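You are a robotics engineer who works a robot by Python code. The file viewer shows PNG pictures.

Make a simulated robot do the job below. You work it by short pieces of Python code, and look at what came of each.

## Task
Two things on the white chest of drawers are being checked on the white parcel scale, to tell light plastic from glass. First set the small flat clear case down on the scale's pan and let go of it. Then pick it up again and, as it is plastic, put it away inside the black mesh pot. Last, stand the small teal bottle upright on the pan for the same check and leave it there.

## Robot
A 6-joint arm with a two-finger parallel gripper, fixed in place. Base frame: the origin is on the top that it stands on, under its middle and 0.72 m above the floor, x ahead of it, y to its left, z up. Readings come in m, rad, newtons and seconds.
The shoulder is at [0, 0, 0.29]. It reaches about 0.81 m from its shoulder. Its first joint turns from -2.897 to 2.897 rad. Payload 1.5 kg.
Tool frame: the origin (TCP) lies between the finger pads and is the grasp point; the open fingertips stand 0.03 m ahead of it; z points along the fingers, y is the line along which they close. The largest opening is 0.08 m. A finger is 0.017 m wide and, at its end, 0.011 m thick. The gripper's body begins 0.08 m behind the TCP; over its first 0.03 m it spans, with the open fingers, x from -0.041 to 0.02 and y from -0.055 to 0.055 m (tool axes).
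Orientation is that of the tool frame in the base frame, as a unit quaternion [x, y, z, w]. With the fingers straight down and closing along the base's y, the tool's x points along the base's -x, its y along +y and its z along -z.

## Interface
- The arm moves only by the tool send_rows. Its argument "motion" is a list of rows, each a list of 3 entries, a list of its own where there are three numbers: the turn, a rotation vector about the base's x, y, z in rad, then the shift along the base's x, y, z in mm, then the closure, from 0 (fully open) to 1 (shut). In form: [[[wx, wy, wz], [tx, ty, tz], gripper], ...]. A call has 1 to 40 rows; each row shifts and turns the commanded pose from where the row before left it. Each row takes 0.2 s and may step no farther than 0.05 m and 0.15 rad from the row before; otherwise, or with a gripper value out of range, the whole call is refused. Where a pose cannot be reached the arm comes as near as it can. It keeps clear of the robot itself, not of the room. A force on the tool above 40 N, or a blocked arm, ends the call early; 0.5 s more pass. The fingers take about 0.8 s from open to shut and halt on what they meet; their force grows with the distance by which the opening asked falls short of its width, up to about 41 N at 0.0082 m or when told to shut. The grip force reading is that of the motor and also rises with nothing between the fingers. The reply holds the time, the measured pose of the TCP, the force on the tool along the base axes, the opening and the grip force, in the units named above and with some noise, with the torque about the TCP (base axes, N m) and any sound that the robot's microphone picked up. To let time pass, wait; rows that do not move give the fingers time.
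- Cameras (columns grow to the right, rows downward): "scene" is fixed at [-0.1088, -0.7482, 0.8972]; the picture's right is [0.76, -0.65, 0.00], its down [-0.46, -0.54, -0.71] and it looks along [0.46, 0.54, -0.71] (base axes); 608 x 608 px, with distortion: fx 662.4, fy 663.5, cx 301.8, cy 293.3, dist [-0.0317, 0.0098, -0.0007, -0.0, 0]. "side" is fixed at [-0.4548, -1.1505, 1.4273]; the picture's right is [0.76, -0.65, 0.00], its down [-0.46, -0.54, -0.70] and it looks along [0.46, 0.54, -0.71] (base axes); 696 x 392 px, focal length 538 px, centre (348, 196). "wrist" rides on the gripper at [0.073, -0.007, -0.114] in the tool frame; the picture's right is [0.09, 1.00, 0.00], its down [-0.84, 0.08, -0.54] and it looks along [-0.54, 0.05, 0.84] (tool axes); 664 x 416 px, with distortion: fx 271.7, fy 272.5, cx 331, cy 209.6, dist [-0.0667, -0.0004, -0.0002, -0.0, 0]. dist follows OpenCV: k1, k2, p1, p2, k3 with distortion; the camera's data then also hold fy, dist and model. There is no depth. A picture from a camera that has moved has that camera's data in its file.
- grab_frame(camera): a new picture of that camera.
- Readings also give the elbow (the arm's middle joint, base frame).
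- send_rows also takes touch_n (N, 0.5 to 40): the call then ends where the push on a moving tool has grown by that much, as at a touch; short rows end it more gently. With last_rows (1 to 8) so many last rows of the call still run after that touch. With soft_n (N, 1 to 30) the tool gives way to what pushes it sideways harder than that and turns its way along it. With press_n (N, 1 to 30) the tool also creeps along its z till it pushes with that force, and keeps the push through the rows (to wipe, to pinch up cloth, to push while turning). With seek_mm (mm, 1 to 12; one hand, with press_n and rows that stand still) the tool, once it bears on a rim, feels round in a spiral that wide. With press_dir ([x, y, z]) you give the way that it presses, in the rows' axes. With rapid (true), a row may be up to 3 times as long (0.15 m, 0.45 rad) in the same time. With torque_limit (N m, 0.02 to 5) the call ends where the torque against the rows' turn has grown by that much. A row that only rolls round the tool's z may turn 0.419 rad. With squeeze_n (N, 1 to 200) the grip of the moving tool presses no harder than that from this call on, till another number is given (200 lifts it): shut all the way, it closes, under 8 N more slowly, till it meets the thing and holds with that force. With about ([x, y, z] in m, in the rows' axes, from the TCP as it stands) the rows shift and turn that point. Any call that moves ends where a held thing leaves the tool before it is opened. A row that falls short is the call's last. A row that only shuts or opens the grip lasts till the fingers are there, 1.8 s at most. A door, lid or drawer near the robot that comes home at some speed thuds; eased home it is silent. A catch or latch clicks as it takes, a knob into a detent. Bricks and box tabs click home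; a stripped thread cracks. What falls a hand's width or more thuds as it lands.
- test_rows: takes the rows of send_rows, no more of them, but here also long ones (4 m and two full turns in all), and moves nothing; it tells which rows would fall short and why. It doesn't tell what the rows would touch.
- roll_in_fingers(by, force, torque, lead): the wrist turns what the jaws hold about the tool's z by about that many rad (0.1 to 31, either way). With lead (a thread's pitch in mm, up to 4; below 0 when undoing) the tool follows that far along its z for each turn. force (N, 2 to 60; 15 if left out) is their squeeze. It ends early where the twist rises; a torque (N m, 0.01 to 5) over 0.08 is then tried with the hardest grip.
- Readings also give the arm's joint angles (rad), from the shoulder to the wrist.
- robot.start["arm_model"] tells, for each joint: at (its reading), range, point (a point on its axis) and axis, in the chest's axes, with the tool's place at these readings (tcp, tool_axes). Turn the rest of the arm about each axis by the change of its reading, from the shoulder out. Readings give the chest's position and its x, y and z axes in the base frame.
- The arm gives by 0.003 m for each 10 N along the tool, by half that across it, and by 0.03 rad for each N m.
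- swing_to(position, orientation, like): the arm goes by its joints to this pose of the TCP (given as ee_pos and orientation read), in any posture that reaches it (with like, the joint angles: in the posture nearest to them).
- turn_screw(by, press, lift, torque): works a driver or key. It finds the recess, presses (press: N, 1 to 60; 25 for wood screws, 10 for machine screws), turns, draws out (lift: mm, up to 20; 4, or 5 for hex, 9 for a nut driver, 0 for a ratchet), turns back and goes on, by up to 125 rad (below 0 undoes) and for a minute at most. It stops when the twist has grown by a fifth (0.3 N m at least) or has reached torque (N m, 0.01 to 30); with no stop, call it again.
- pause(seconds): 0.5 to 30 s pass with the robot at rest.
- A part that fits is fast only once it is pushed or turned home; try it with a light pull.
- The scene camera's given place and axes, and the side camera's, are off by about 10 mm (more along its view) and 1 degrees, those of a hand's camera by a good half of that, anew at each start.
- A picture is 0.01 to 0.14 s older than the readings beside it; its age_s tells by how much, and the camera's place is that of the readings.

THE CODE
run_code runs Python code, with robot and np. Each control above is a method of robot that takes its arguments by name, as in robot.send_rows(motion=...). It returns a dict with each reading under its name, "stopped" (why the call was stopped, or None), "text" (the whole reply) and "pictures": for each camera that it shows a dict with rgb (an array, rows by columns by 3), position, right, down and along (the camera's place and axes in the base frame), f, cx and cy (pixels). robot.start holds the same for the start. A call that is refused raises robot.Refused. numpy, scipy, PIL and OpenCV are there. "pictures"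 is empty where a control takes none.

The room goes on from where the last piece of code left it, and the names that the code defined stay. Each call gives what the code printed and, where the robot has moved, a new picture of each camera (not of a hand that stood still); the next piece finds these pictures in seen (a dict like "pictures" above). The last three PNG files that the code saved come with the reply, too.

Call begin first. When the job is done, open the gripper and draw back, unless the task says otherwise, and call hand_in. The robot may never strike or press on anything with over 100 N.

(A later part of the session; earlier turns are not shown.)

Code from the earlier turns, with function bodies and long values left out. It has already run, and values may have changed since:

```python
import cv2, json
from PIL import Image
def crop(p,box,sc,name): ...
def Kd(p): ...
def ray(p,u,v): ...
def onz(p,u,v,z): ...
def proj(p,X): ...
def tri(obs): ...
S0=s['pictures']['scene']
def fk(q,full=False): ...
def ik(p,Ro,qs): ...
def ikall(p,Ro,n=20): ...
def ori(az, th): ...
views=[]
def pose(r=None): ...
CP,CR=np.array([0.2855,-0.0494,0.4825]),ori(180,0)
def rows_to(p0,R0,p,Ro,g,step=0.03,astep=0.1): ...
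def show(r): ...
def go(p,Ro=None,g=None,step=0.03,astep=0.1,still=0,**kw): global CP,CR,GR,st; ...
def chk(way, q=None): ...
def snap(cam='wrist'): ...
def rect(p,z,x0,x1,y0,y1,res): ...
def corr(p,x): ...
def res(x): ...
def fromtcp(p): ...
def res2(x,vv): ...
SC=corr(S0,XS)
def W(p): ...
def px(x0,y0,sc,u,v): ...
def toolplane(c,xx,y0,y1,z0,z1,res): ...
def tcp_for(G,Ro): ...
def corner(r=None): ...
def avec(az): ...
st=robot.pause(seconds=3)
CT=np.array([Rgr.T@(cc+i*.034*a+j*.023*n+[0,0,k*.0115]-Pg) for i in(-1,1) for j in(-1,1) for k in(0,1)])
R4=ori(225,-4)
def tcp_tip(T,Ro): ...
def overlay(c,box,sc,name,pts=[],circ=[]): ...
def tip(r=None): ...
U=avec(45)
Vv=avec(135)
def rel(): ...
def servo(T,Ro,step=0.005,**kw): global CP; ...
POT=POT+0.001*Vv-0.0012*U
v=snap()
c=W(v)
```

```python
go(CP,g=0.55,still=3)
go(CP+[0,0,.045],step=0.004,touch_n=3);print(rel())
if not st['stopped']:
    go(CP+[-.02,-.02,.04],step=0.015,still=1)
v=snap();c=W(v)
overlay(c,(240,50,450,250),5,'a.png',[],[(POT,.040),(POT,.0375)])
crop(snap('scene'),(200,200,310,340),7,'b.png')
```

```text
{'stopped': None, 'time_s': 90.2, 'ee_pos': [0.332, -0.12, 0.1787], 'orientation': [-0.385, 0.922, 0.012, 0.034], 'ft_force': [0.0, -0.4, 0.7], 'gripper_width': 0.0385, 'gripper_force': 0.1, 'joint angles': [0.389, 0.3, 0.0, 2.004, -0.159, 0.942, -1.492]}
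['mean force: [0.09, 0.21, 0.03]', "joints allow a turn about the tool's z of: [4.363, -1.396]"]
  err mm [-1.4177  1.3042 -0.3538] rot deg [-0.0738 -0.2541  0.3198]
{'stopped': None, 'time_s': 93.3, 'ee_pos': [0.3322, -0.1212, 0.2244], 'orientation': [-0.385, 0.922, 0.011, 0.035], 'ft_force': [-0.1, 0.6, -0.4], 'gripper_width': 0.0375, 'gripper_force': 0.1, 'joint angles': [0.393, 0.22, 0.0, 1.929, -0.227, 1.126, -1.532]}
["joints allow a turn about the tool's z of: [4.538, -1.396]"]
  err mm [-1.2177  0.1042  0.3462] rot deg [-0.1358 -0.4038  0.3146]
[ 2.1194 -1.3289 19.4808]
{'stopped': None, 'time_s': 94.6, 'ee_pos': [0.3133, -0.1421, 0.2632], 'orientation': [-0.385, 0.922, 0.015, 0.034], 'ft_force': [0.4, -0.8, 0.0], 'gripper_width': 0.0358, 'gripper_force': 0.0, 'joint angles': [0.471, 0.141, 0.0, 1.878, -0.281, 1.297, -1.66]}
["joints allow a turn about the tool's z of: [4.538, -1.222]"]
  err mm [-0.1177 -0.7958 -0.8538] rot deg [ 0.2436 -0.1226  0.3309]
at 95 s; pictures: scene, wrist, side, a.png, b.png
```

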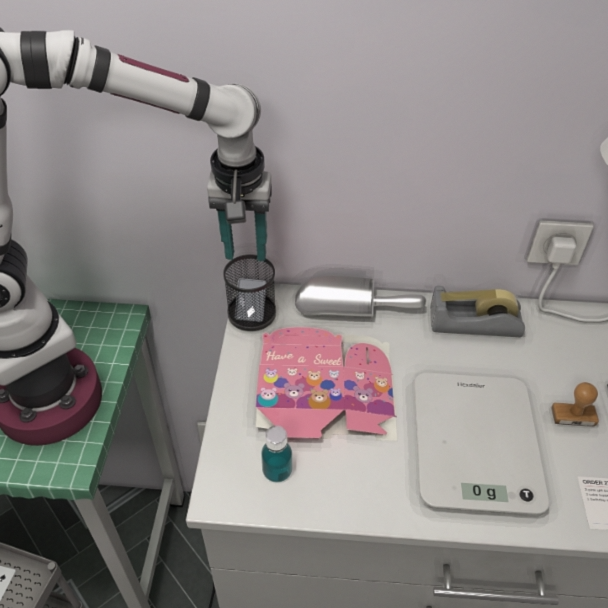

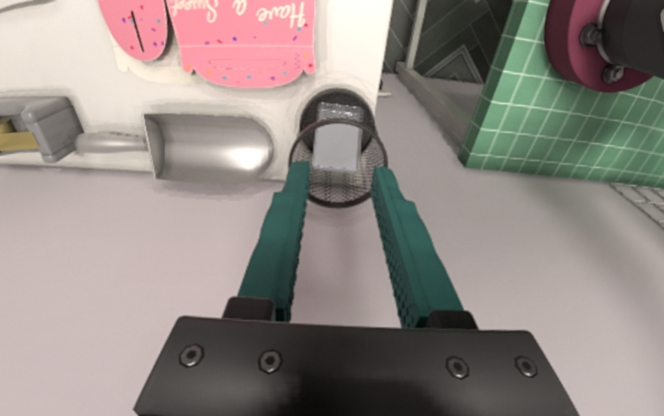

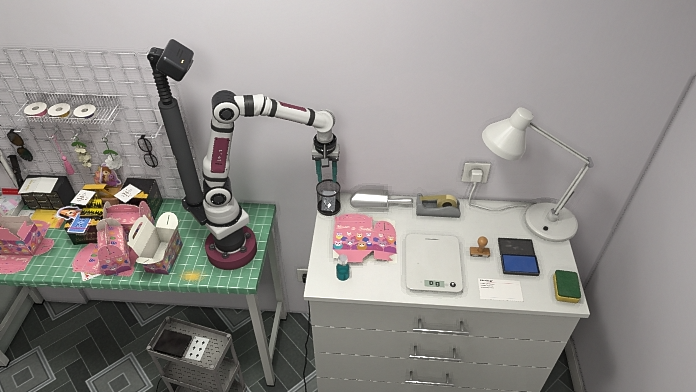

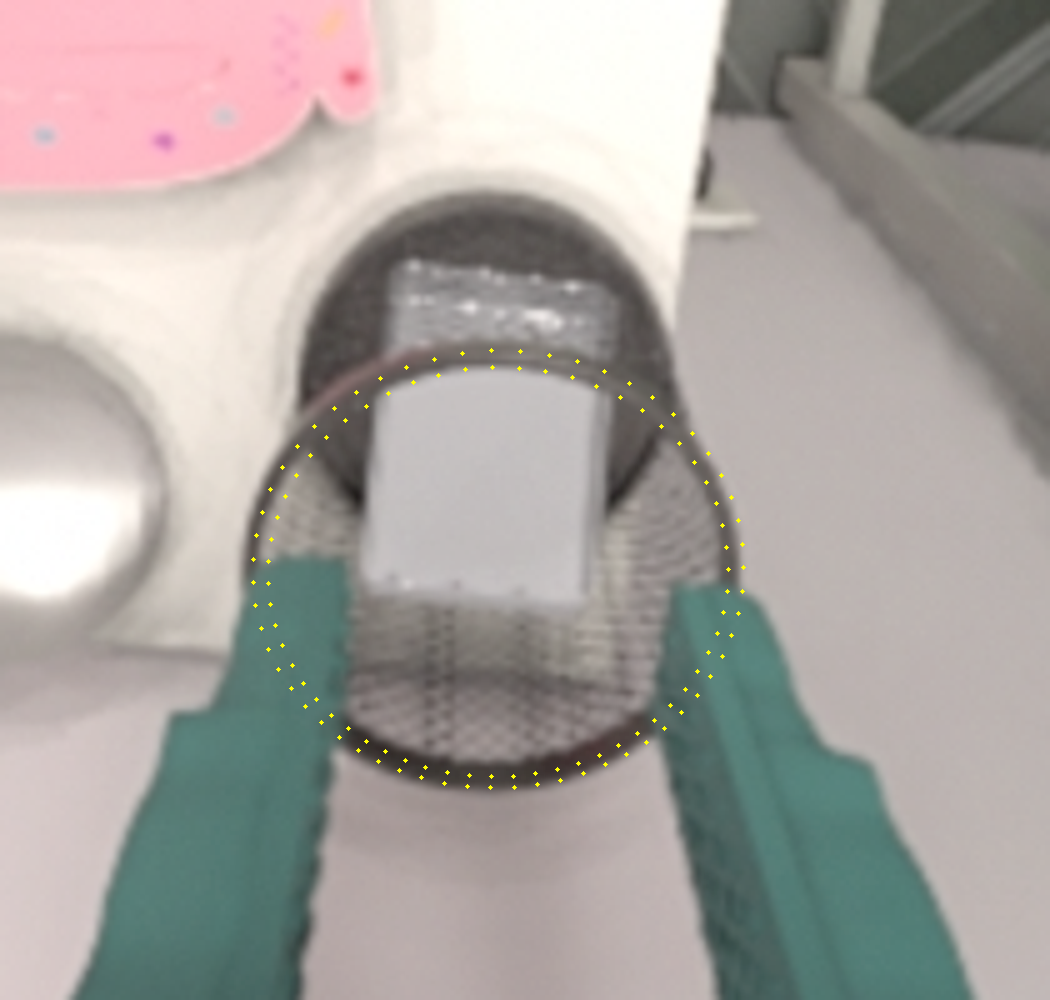

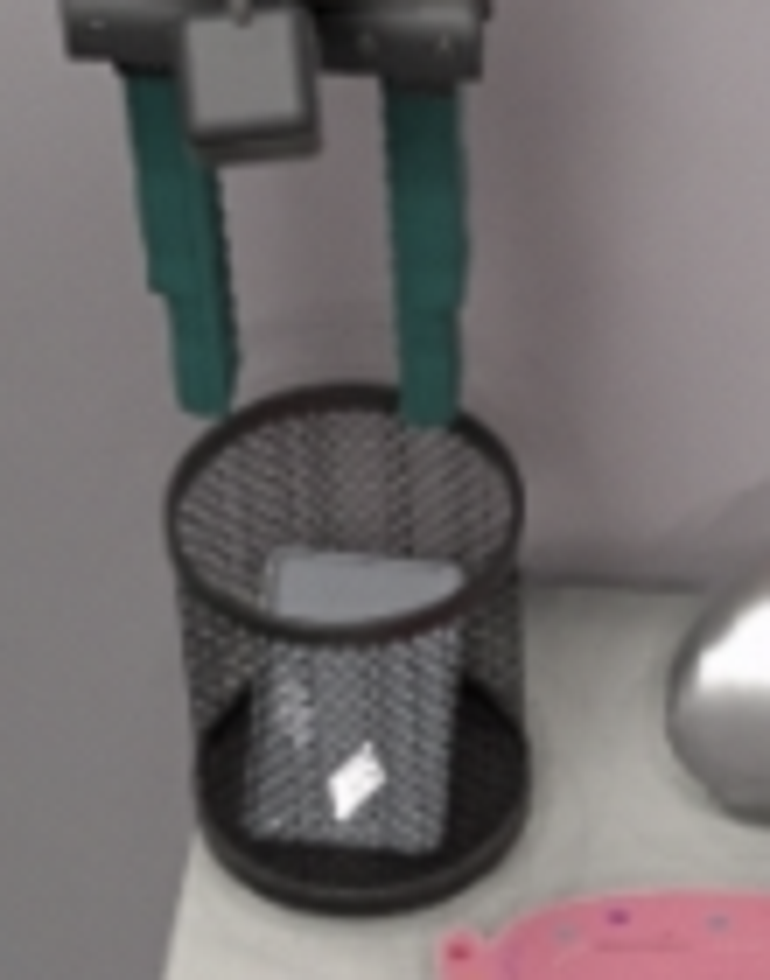

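```python
B=np.array([0.1795,-0.3753,0.08])
R5=ori(5,50)
def tcp_b(X,Ro): return np.array(X)-0.014*Ro[:,2]
GB=B+[0,0,.034]
way=[([.28,-.24,.28],ori(170,0)),([.26,-.31,.28],ori(100,0)),([.21,-.36,.27],ori(30,20)),(tcp_b(GB,R5)-0.045*R5[:,2]+[0,0,.07],R5),(tcp_b(GB,R5)-0.06*R5[:,2],R5)]
GS=np.array([0.425,-0.512,0.0975+.034])
chk(way+[(tcp_b(GB,R5),R5),(tcp_b(GB+[0,0,.07],R5),R5),(tcp_b(GS+[0,0,.05],R5),R5),(tcp_b(GS,R5),R5)])
for p,Ro in way[:4]:
    go(p,Ro,g=0.0,step=0.025,astep=0.1)
    if st['stopped']: break
v=snap();c=W(v)
circ=[(B+[0,0,.002],.02),(B+[0,0,.045],.02),(B+[0,0,.087],.0145)]
overlay(c,(260,110,420,270),6,'a.png',[],circ)
overlay(W(views[13]),(0,80,240,270),5,'b.png',[],circ)
overlay(SC,(245,415,310,495),12,'c.png',[],circ)
```

```text
[ 0.28 -0.24  0.28] q [ 0.71  0.23  0.    1.71 -0.41  1.43 -0.95] maxstep 0.08 err 0.0000 min|q6| 1.31 wall 0.113
[ 0.26 -0.31  0.28] q [ 0.87  0.34  0.    1.54 -0.43  1.49  0.09] maxstep 0.08 err 0.0000 min|q6| 1.44 wall 0.192
[ 0.21 -0.36  0.27] q [ 1.23  0.42  0.    1.5  -0.09  1.54  0.83] maxstep 0.06 err 0.0000 min|q6| 1.51 wall 0.231
[ 0.1345 -0.3792  0.2219] q [1.67 0.51 0.   1.82 0.51 1.45 0.45] maxstep 0.10 err 0.0000 min|q6| 1.42 wall 0.288
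[ 0.123  -0.3802  0.1616] q [1.69 0.65 0.   1.84 0.59 1.35 0.33] maxstep 0.05 err 0.0000 min|q6| 1.35 wall 0.358
[ 0.1688 -0.3762  0.123 ] q [1.58 0.73 0.   1.88 0.77 1.21 0.3 ] maxstep 0.09 err 0.0000 min|q6| 1.21 wall 0.374
[ 0.1688 -0.3762  0.193 ] q [1.58 0.56 0.   1.87 0.64 1.32 0.45] maxstep 0.06 err 0.0000 min|q6| 1.24 wall 0.347
[ 0.4143 -0.5129  0.1905] q [1.14 1.35 0.   0.29 0.42 1.5  1.3 ] maxstep 0.48 err 0.0000 min|q6| 1.25 wall 0.320
[ 0.4143 -0.5129  0.1405] q [1.14 1.39 0.   0.38 0.5  1.39 1.24] maxstep 0.08 err 0.0000 min|q6| 1.39 wall 0.320
every row is in reach
{'stopped': None, 'time_s': 97.0, 'ee_pos': [0.2789, -0.2385, 0.2795], 'orientation': [0.085, 0.996, 0.001, 0.0], 'ft_force': [0.4, 0.0, -0.7], 'gripper_width': 0.08, 'gripper_force': 0.1, 'joint angles': [0.71, 0.223, 0.0, 1.709, -0.41, 1.433, -0.951]}
["joints allow a turn about the tool's z of: [3.84, -1.92]"]
  err mm [-1.1  1.5 -0.5] rot deg [ 0.1142 -0.01    0.2442]
{'stopped': None, 'time_s': 100.1, 'ee_pos': [0.259, -0.3099, 0.2803], 'orientation': [0.64, 0.769, 0.0, 0.001], 'ft_force': [-0.2, 0.5, -0.7], 'gripper_width': 0.08, 'gripper_force': 0.1, 'joint angles': [0.874, 0.339, 0.0, 1.545, -0.433, 1.492, 0.08]}
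["joints allow a turn about the tool's z of: [2.793, -2.967]"]
  err mm [-1.   0.1  0.3] rot deg [-0.0736 -0.0877  0.4622]
{'stopped': None, 'time_s': 103.1, 'ee_pos': [0.2099, -0.3613, 0.2702], 'orientation': [0.951, 0.256, 0.168, -0.047], 'ft_force': [-0.3, 0.0, -0.6], 'gripper_width': 0.08, 'gripper_force': 0.0, 'joint angles': [1.225, 0.429, 0.0, 1.497, -0.098, 1.548, 0.826]}
["joints allow a turn about the tool's z of: [2.094, -3.84]"]
  err mm [-0.1 -1.3  0.2] rot deg [0.2119 0.0202 0.1668]
{'stopped': None, 'time_s': 105.0, 'ee_pos': [0.1345, -0.3787, 0.2222], 'orientation': [0.905, 0.04, 0.424, -0.016], 'ft_force': [-0.4, 0.4, 0.0], 'gripper_width': 0.08, 'gripper_force': 0.1, 'joint angles': [1.665, 0.506, 0.0, 1.826, 0.517, 1.447, 0.442]}
["joints allow a turn about the tool's z of: [2.443, -3.316]"]
  err mm [0.0246 0.5391 0.2755] rot deg [-0.2661 -0.2186 -0.071 ]
at 105 s; pictures: scene, wrist, side, a.png, b.png, c.png
```

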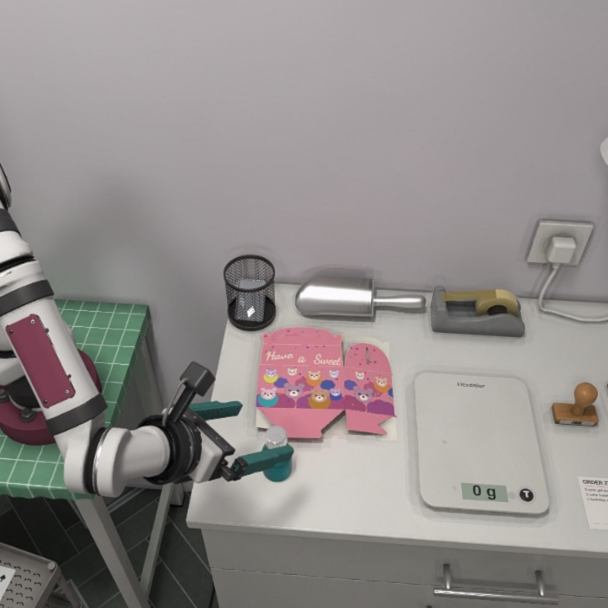

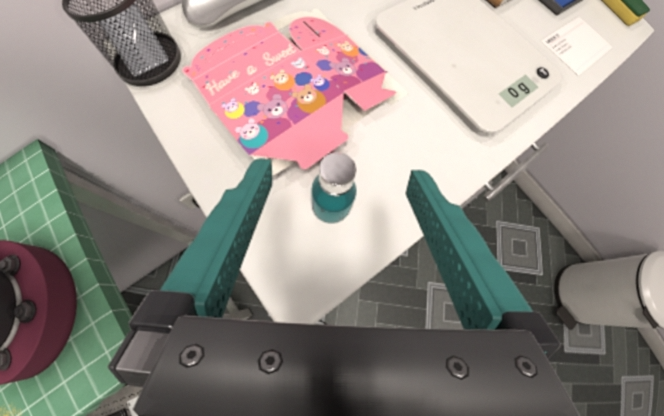

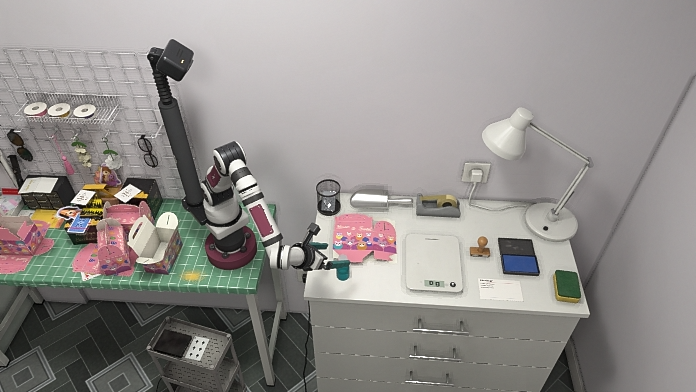

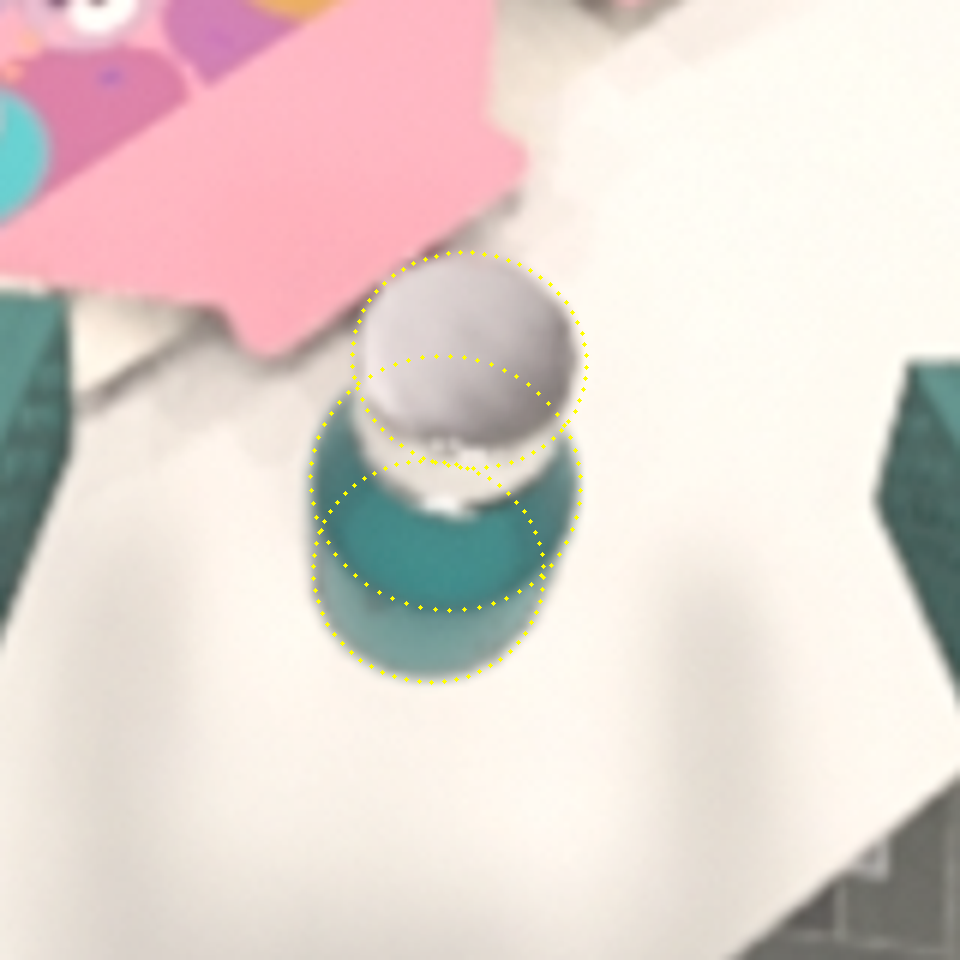

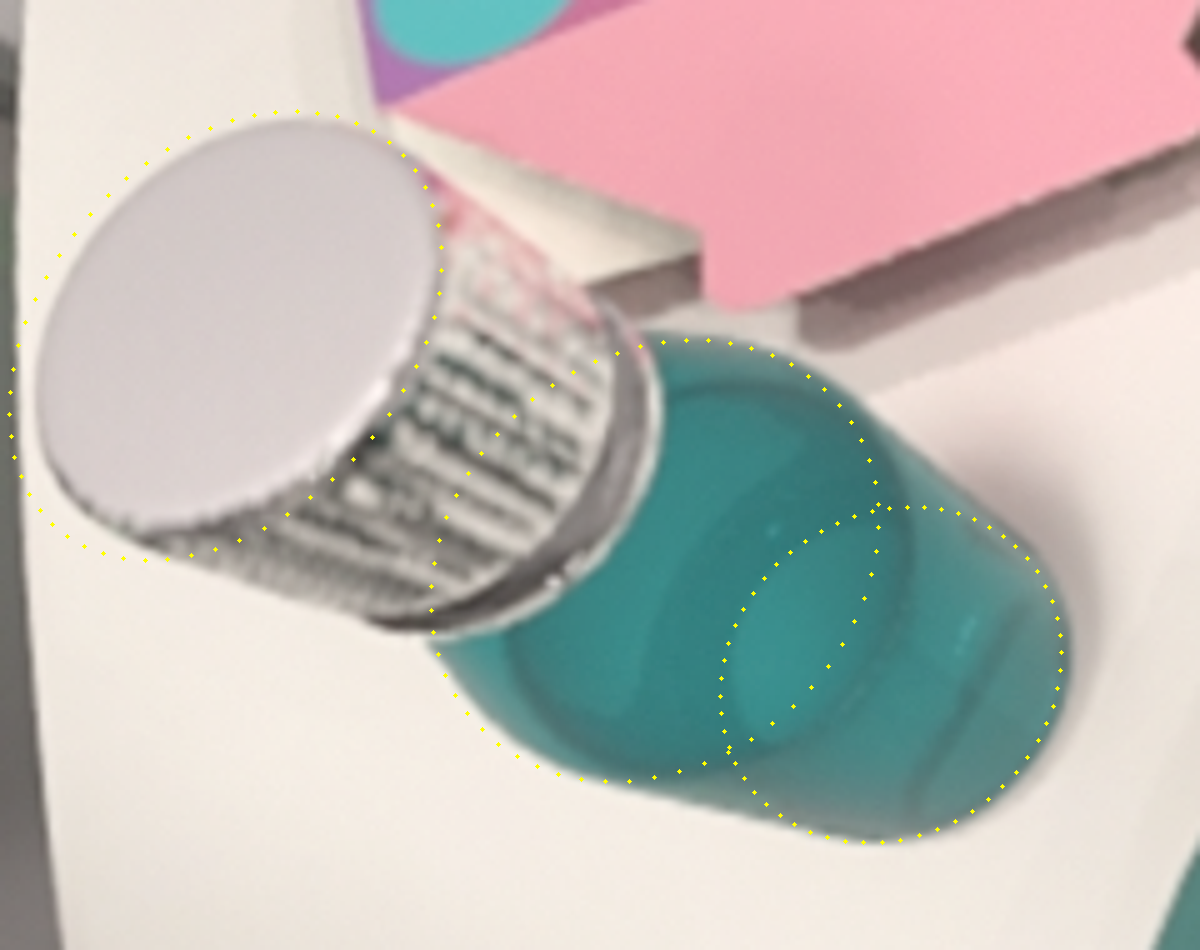

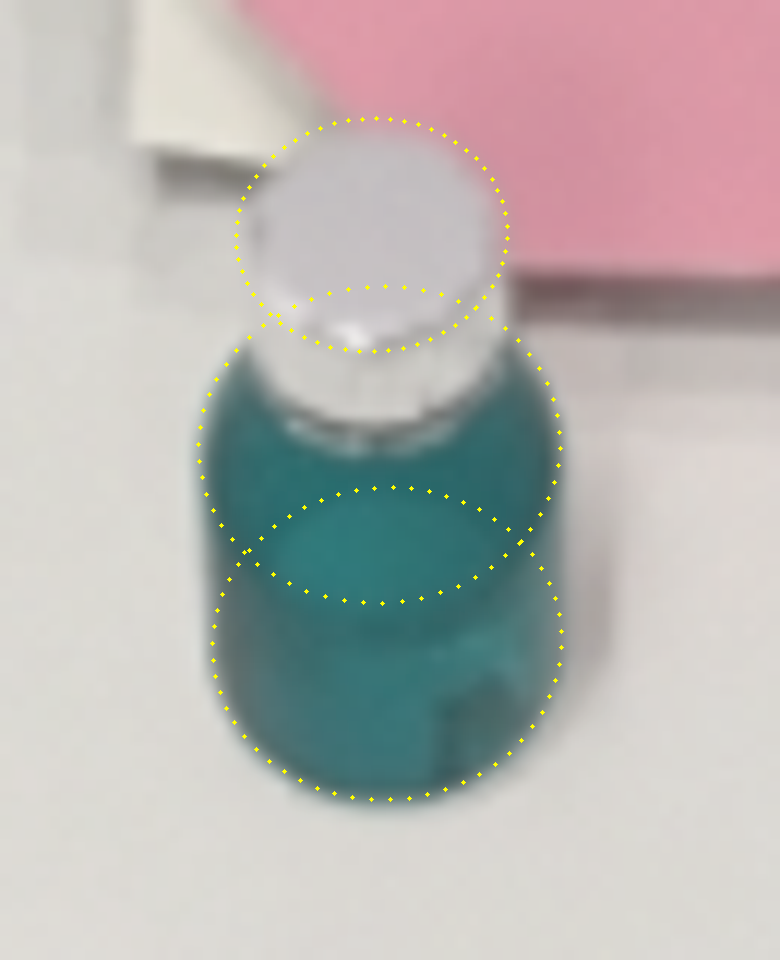

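```python
R5=ori(5,52);R6=ori(-10,52);GB=B+[0,0,.032];GS=np.array([0.424,-0.510,0.0975+.032])
chk([(tcp_b(GB,R5)-0.06*R5[:,2],R5),(tcp_b(GB,R5),R5),(tcp_b(GB+[0,0,.07],R5),R5),(tcp_b(GS+[0,0,.05],R6),R6),(tcp_b(GS,R6),R6),(tcp_b(GS,R6)-0.08*R6[:,2],R6)])
go(tcp_b(GB,R5)-0.06*R5[:,2],R5,g=0.1,step=0.015)
go(tcp_b(GB,R5),R5,step=0.005,touch_n=3,still=2)
v=snap();c=W(v)
overlay(c,(240,60,440,260),5,'a.png',[],circ)
d=GB-(pose()[0]+0.014*pose()[1][:,2]);print('bottle in tool mm',pose()[1].T@d*1000)
```

```text
[ 0.1214 -0.3804  0.1576] q [1.71 0.68 0.   1.84 0.6  1.38 0.28] maxstep 0.06 err 0.0000 min|q6| 1.38 wall 0.360
[ 0.1685 -0.3763  0.1206] q [1.59 0.76 0.   1.87 0.78 1.24 0.26] maxstep 0.09 err 0.0000 min|q6| 1.24 wall 0.380
[ 0.1685 -0.3763  0.1906] q [1.59 0.58 0.   1.87 0.66 1.35 0.4 ] maxstep 0.06 err 0.0000 min|q6| 1.27 wall 0.352
[ 0.4131 -0.5081  0.1881] q [1.11 1.01 0.   1.03 0.83 0.94 1.29] maxstep 0.15 err 0.0000 min|q6| 0.94 wall 0.301
[ 0.4131 -0.5081  0.1381] q [1.11 1.1  0.   1.04 0.93 0.88 1.18] maxstep 0.06 err 0.0000 min|q6| 0.88 wall 0.303
[ 0.3511 -0.4971  0.1874] q [1.21 0.88 0.   1.29 0.92 0.96 1.06] maxstep 0.10 err 0.0000 min|q6| 0.90 wall 0.310
every row is in reach
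{'stopped': None, 'time_s': 106.6, 'ee_pos': [0.1212, -0.3794, 0.1576], 'orientation': [0.898, 0.042, 0.438, -0.018], 'ft_force': [0.1, 0.7, 0.0], 'gripper_width': 0.0741, 'gripper_force': 0.0, 'joint angles': [1.709, 0.677, 0.0, 1.84, 0.602, 1.375, 0.274]}
["joints allow a turn about the tool's z of: [2.618, -3.142]"]
  err mm [-0.2091  0.9823  0.0411] rot deg [-0.2556 -0.0128  0.2309]
{'stopped': None, 'time_s': 109.6, 'ee_pos': [0.1684, -0.3759, 0.1193], 'orientation': [0.898, 0.043, 0.437, -0.02], 'ft_force': [-0.8, 0.2, -0.8], 'gripper_width': 0.0717, 'gripper_force': 0.0, 'joint angles': [1.592, 0.757, 0.0, 1.868, 0.773, 1.244, 0.251]}
['mean force: [-0.43, -0.14, -0.57]', "joints allow a turn about the tool's z of: [2.618, -3.142]"]
  err mm [-0.1098  0.3615 -1.3193] rot deg [-0.1045  0.0969  0.4365]
bottle in tool mm [ 1.1095  0.4422 -0.7549]
at 110 s; pictures: scene, wrist, side, a.png
```

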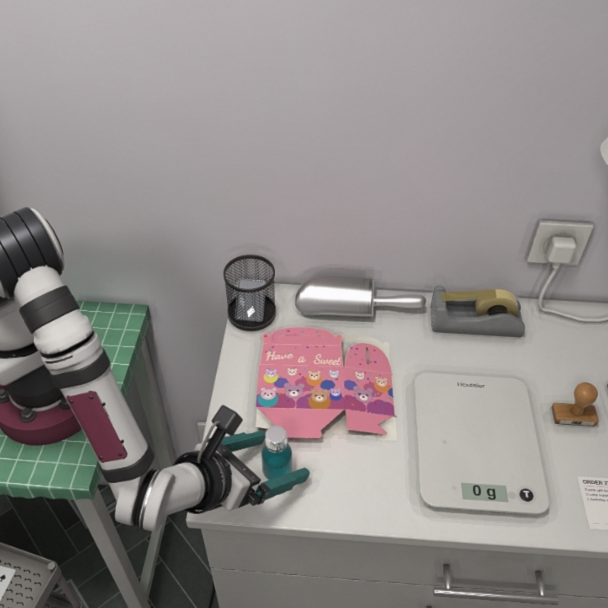

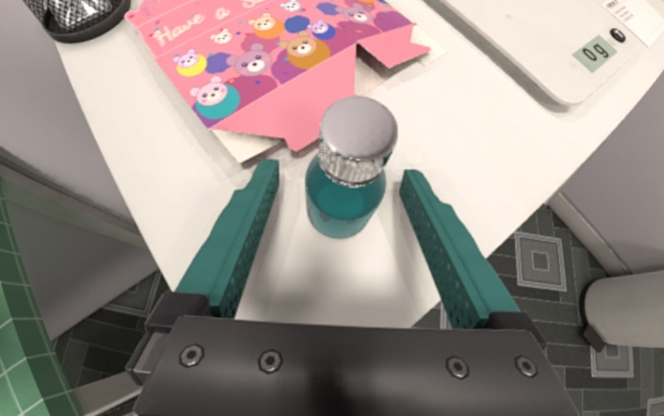

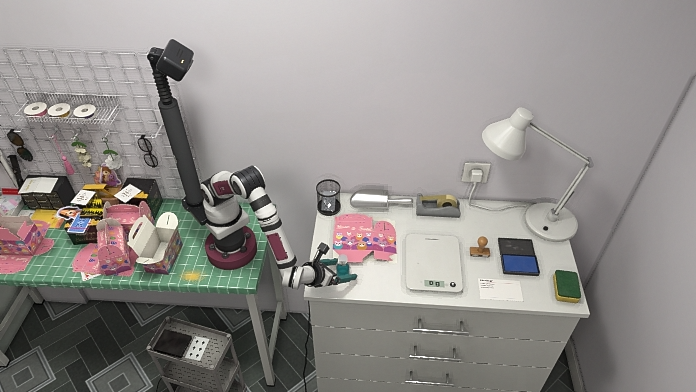

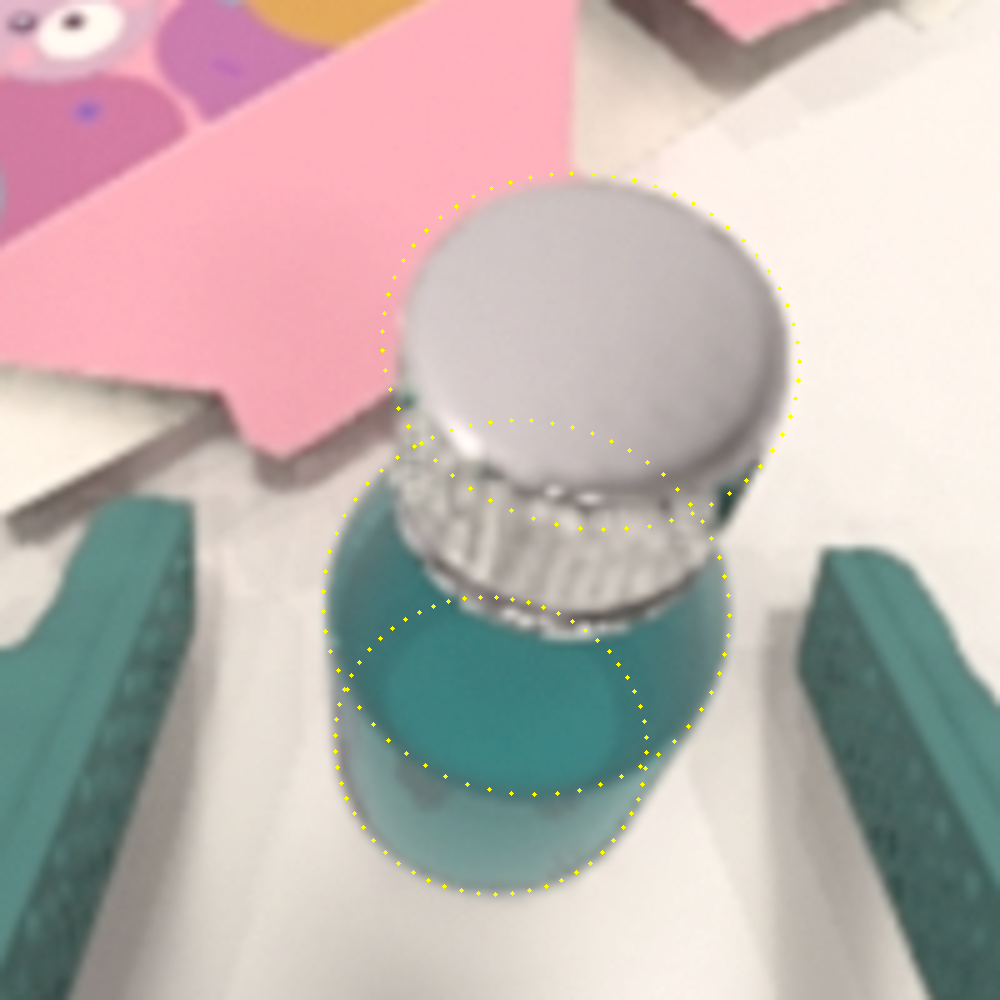

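```python
go(CP,g=1.0,still=4,squeeze_n=18);Pb,Rb=pose();v0=snap()
go(CP+[0,0,.02],step=0.005);go(CP+[0,0,.05],step=0.012,still=3);v=snap()
Image.fromarray(np.hstack([v0['rgb'][80:260,240:440],v['rgb'][80:260,240:440]])).resize((1400,630),Image.BICUBIC).save('a.png')
```

```text
{'stopped': None, 'time_s': 112.6, 'ee_pos': [0.1684, -0.3759, 0.1192], 'orientation': [0.898, 0.043, 0.437, -0.02], 'ft_force': [0.8, 0.6, 0.5], 'gripper_width': 0.0395, 'gripper_force': 15.3, 'joint angles': [1.592, 0.757, 0.0, 1.868, 0.773, 1.244, 0.25]}
['mean force: [-0.01, -0.07, -0.02]', "joints allow a turn about the tool's z of: [2.618, -3.142]"]
  err mm [-0.1098  0.3615 -1.4193] rot deg [-0.1045  0.0969  0.4365]
{'stopped': None, 'time_s': 113.8, 'ee_pos': [0.1668, -0.3759, 0.1399], 'orientation': [0.898, 0.042, 0.437, -0.019], 'ft_force': [-0.6, 0.0, -0.4], 'gripper_width': 0.0395, 'gripper_force': 15.2, 'joint angles': [1.593, 0.707, 0.0, 1.871, 0.738, 1.271, 0.291]}
["joints allow a turn about the tool's z of: [2.618, -3.316]"]
  err mm [-1.7098  0.3615 -0.7193] rot deg [-0.1572  0.0946  0.2834]
{'stopped': None, 'time_s': 115.5, 'ee_pos': [0.1687, -0.3762, 0.1888], 'orientation': [0.898, 0.043, 0.437, -0.02], 'ft_force': [0.3, -0.2, -0.6], 'gripper_width': 0.0395, 'gripper_force': 15.4, 'joint angles': [1.592, 0.583, 0.0, 1.866, 0.656, 1.349, 0.391]}
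['mean force: [-0.19, -0.21, -0.85]', "joints allow a turn about the tool's z of: [2.618, -3.316]"]
  err mm [ 0.1902  0.0615 -1.8193] rot deg [-0.1045  0.0969  0.4365]
at 116 s; pictures: scene, wrist, side, a.png
```

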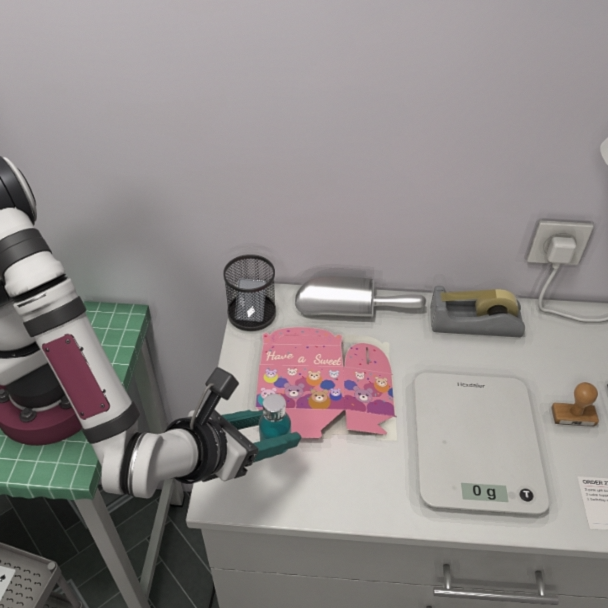

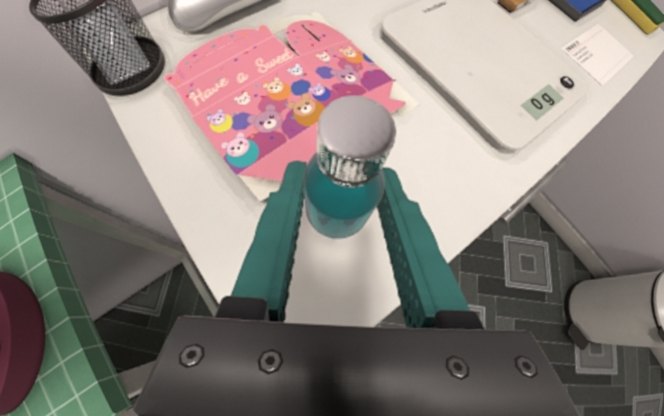

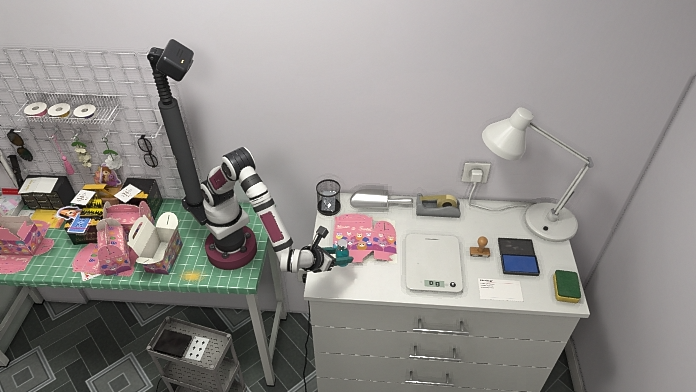

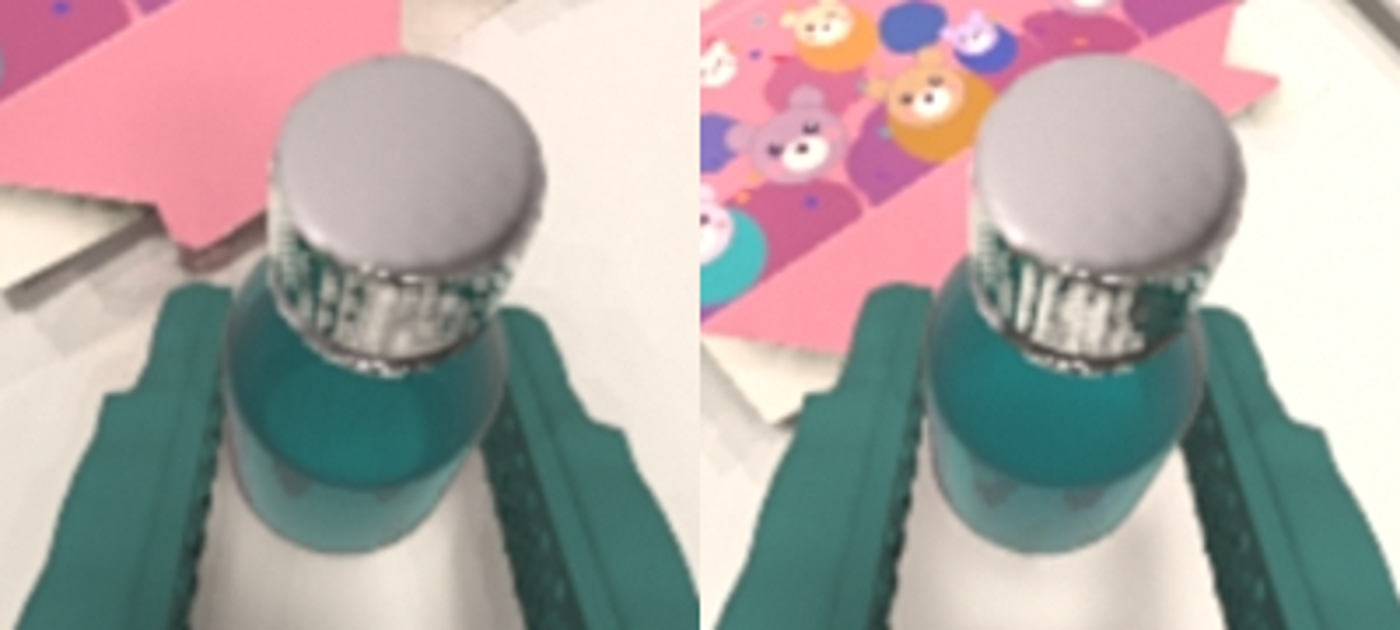

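```python
PS=tcp_b(GS,R6);PS[2]=Pb[2]+0.018
go(PS+[0,0,.05],R6,step=0.018,astep=0.05)
if not st['stopped']:
    go(PS+[0,0,.012],R6,step=0.008,still=2)
    go(PS+[0,0,-.005],R6,step=0.001,touch_n=2.5);print(pose()[0][2]-Pb[2])
crop(snap('scene'),(400,340,570,530),5,'a.png')
```

```text
{'stopped': None, 'time_s': 119.1, 'ee_pos': [0.4131, -0.5073, 0.1857], 'orientation': [0.896, -0.077, 0.436, 0.037], 'ft_force': [0.2, 0.5, -0.9], 'gripper_width': 0.0396, 'gripper_force': 15.4, 'joint angles': [1.108, 1.009, 0.0, 1.03, 0.831, 0.937, 1.283]}
["joints allow a turn about the tool's z of: [1.745, -4.189]"]
  err mm [-0.0355  0.7843 -1.5   ] rot deg [0.066  0.0985 0.1999]
{'stopped': None, 'time_s': 120.6, 'ee_pos': [0.4135, -0.5073, 0.1477], 'orientation': [0.896, -0.077, 0.436, 0.037], 'ft_force': [-1.0, 0.3, -1.4], 'gripper_width': 0.0396, 'gripper_force': 16.0, 'joint angles': [1.108, 1.077, 0.0, 1.038, 0.911, 0.897, 1.197]}
['mean force: [-0.19, -0.39, -1.16]', "joints allow a turn about the tool's z of: [1.745, -4.189]"]
  err mm [ 0.3645  0.7843 -1.5   ] rot deg [0.066  0.0985 0.1999]
{'stopped': "stopped in row 16: the force on the tool changed by as much as was asked; the commanded pose now lies on the row's line, as far along as the tool got", 'time_s': 124.3, 'ee_pos': [0.4123, -0.5065, 0.1379], 'orientation': [0.896, -0.077, 0.437, 0.038], 'ft_force': [-0.5, 0.2, 1.0], 'gripper_width': 0.0396, 'gripper_force': 15.8, 'joint angles': [1.108, 1.096, 0.0, 1.037, 0.932, 0.888, 1.175]}
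["joints allow a turn about the tool's z of: [1.745, -4.189]", "stopped in row 16: the force on the tool changed by as much as was asked; the commanded pose now lies on the row's line, as far along as the tool got"]
  err mm [-0.8355  1.5843  5.7   ] rot deg [-0.0455  0.0048  0.1541]
0.018699999999999994
at 124 s; pictures: scene, wrist, side, a.png
```

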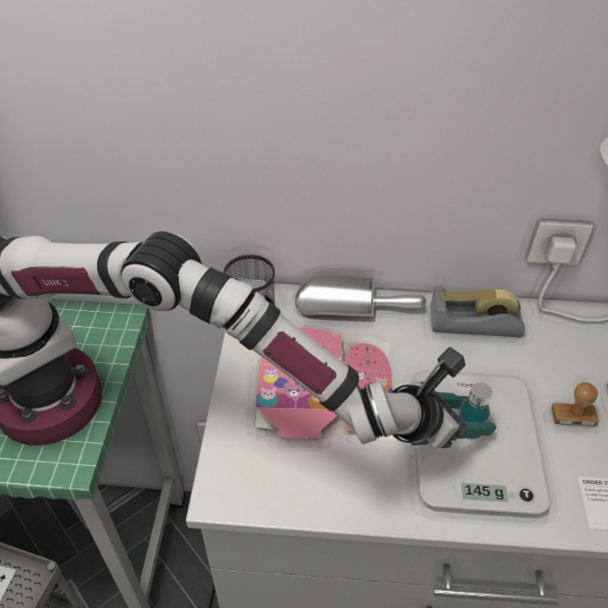

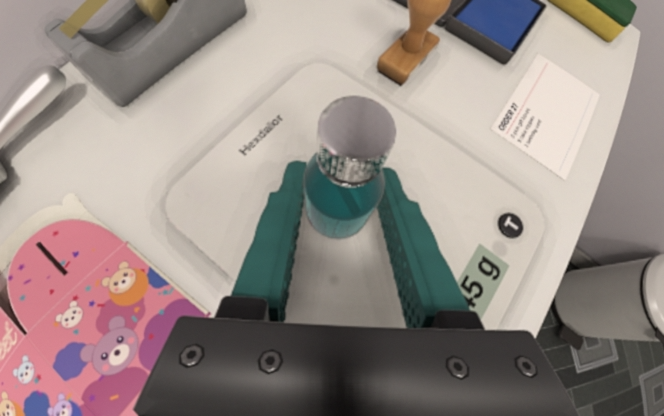

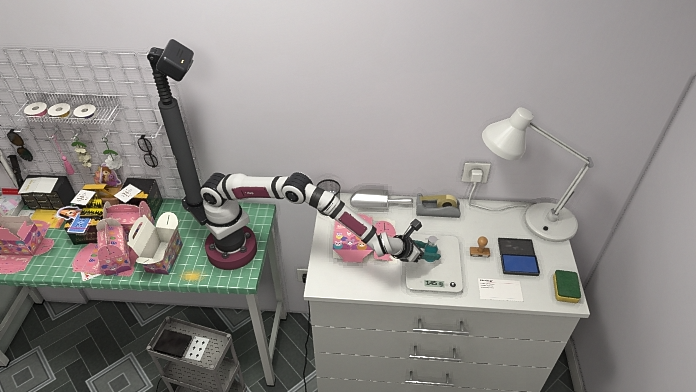

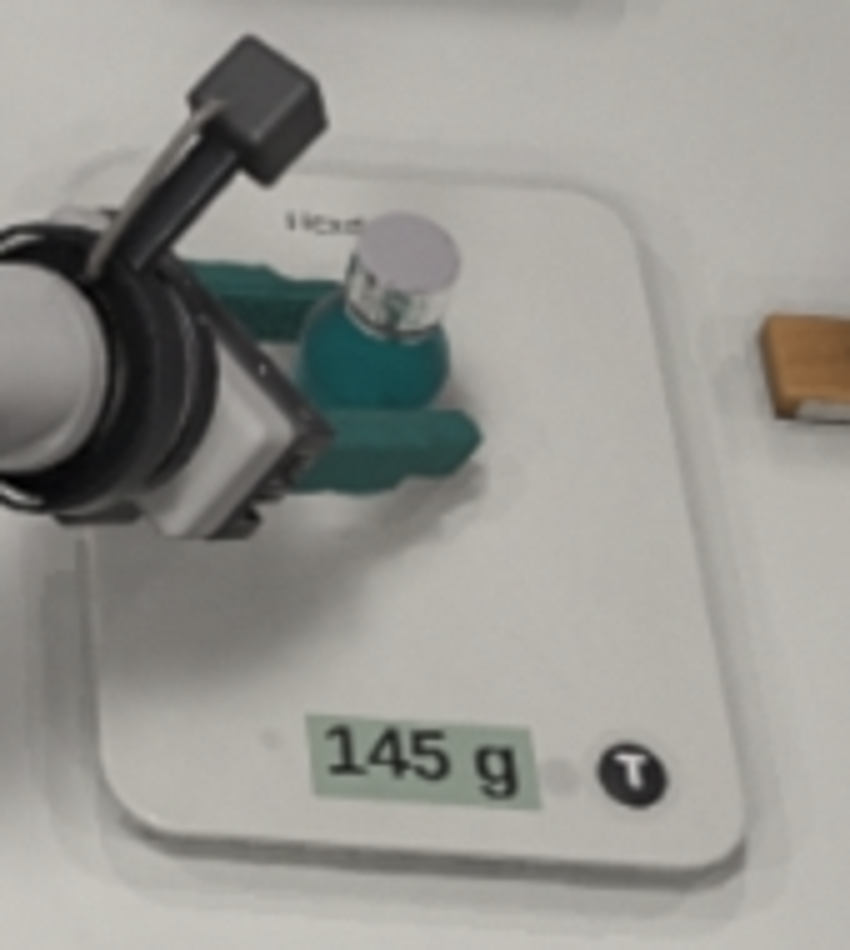

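```python
go(CP,g=0.44,still=3);go(CP,g=0.0,still=5)
go(CP-0.08*R6[:,2],step=0.008,touch_n=3)
if not st['stopped']:
    way=[([.27,-.40,.30],ori(5,35)),([.20,-.30,.36],ori(10,25))]
    chk(way)
    for p,Ro in way: go(p,Ro,step=0.02,astep=0.06)
st=robot.pause(seconds=3);show(st)
S1=snap('scene');D1=snap('side')
crop(S1,(200,230,608,540),3,'a.png')
df=np.abs(cv2.GaussianBlur(S1['rgb'],(3,3),0).astype(int)-cv2.GaussianBlur(S0['rgb'],(3,3),0)).max(2)
Image.fromarray(np.clip(df*4,0,255).astype('u1')).save('b.png')
crop(D1,(290,150,600,330),4,'c.png')
```

```text
{'stopped': None, 'time_s': 125.4, 'ee_pos': [0.4123, -0.5065, 0.1378], 'orientation': [0.896, -0.077, 0.437, 0.038], 'ft_force': [0.2, -0.3, 0.4], 'gripper_width': 0.0446, 'gripper_force': 0.1, 'joint angles': [1.108, 1.096, 0.0, 1.037, 0.932, 0.888, 1.175]}
['mean force: [-0.15, 0.0, 0.1]', "joints allow a turn about the tool's z of: [1.745, -4.189]"]
  err mm [ 0.   0.  -0.1] rot deg [0. 0. 0.]
{'stopped': None, 'time_s': 127.2, 'ee_pos': [0.4123, -0.5065, 0.1378], 'orientation': [0.896, -0.077, 0.437, 0.038], 'ft_force': [-0.1, -0.7, -0.5], 'gripper_width': 0.0793, 'gripper_force': 0.1, 'joint angles': [1.108, 1.096, 0.0, 1.037, 0.932, 0.888, 1.175]}
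['mean force: [0.07, 0.05, -0.09]', "joints allow a turn about the tool's z of: [1.745, -4.189]"]
  err mm [ 0.   0.  -0.1] rot deg [0. 0. 0.]
{'stopped': None, 'time_s': 130.9, 'ee_pos': [0.352, -0.4951, 0.1869], 'orientation': [0.895, -0.078, 0.437, 0.038], 'ft_force': [-1.0, -0.1, 0.4], 'gripper_width': 0.0793, 'gripper_force': 0.1, 'joint angles': [1.208, 0.876, 0.0, 1.295, 0.922, 0.962, 1.059]}
["joints allow a turn about the tool's z of: [1.92, -4.014]"]
  err mm [ 1.7831  0.4531 -0.2529] rot deg [ 0.0457 -0.0544 -0.1115]
[ 0.27 -0.4   0.3 ] q [1.24 0.46 0.   1.44 0.26 1.38 1.18] maxstep 0.11 err 0.0000 min|q6| 1.01 wall 0.286
[ 0.2  -0.3   0.36] q [ 1.25  0.08  0.    1.68 -0.03  1.6   1.15] maxstep 0.08 err 0.0000 min|q6| 1.41 wall 0.239
every row is in reach
{'stopped': None, 'time_s': 133.2, 'ee_pos': [0.2697, -0.4018, 0.3], 'orientation': [0.953, 0.04, 0.301, -0.01], 'ft_force': [0.8, -0.2, 0.6], 'gripper_width': 0.0793, 'gripper_force': 0.1, 'joint angles': [1.241, 0.459, 0.0, 1.44, 0.262, 1.37, 1.185]}
["joints allow a turn about the tool's z of: [1.745, -4.189]"]
  err mm [-0.3 -1.8  0. ] rot deg [-0.2826 -0.0692 -0.2838]
{'stopped': None, 'time_s': 134.9, 'ee_pos': [0.1994, -0.3007, 0.3595], 'orientation': [0.973, 0.084, 0.216, -0.017], 'ft_force': [0.1, 0.6, -0.4], 'gripper_width': 0.0793, 'gripper_force': 0.0, 'joint angles': [1.246, 0.079, 0.0, 1.681, -0.028, 1.592, 1.154]}
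["joints allow a turn about the tool's z of: [1.745, -4.014]"]
  err mm [-0.6 -0.7 -0.5] rot deg [-0.1779 -0.0482 -0.1724]
{'stopped': None, 'time_s': 137.9, 'ee_pos': [0.1997, -0.3008, 0.3594], 'orientation': [0.973, 0.085, 0.216, -0.02], 'ft_force': [-1.0, 0.5, -0.6], 'gripper_width': 0.0793, 'gripper_force': 0.2, 'joint angles': [1.246, 0.082, 0.0, 1.676, -0.031, 1.599, 1.154]}
['mean force: [0.09, -0.05, 0.1]']
at 138 s; pictures: scene, wrist, side, a.png, b.png, c.png
```

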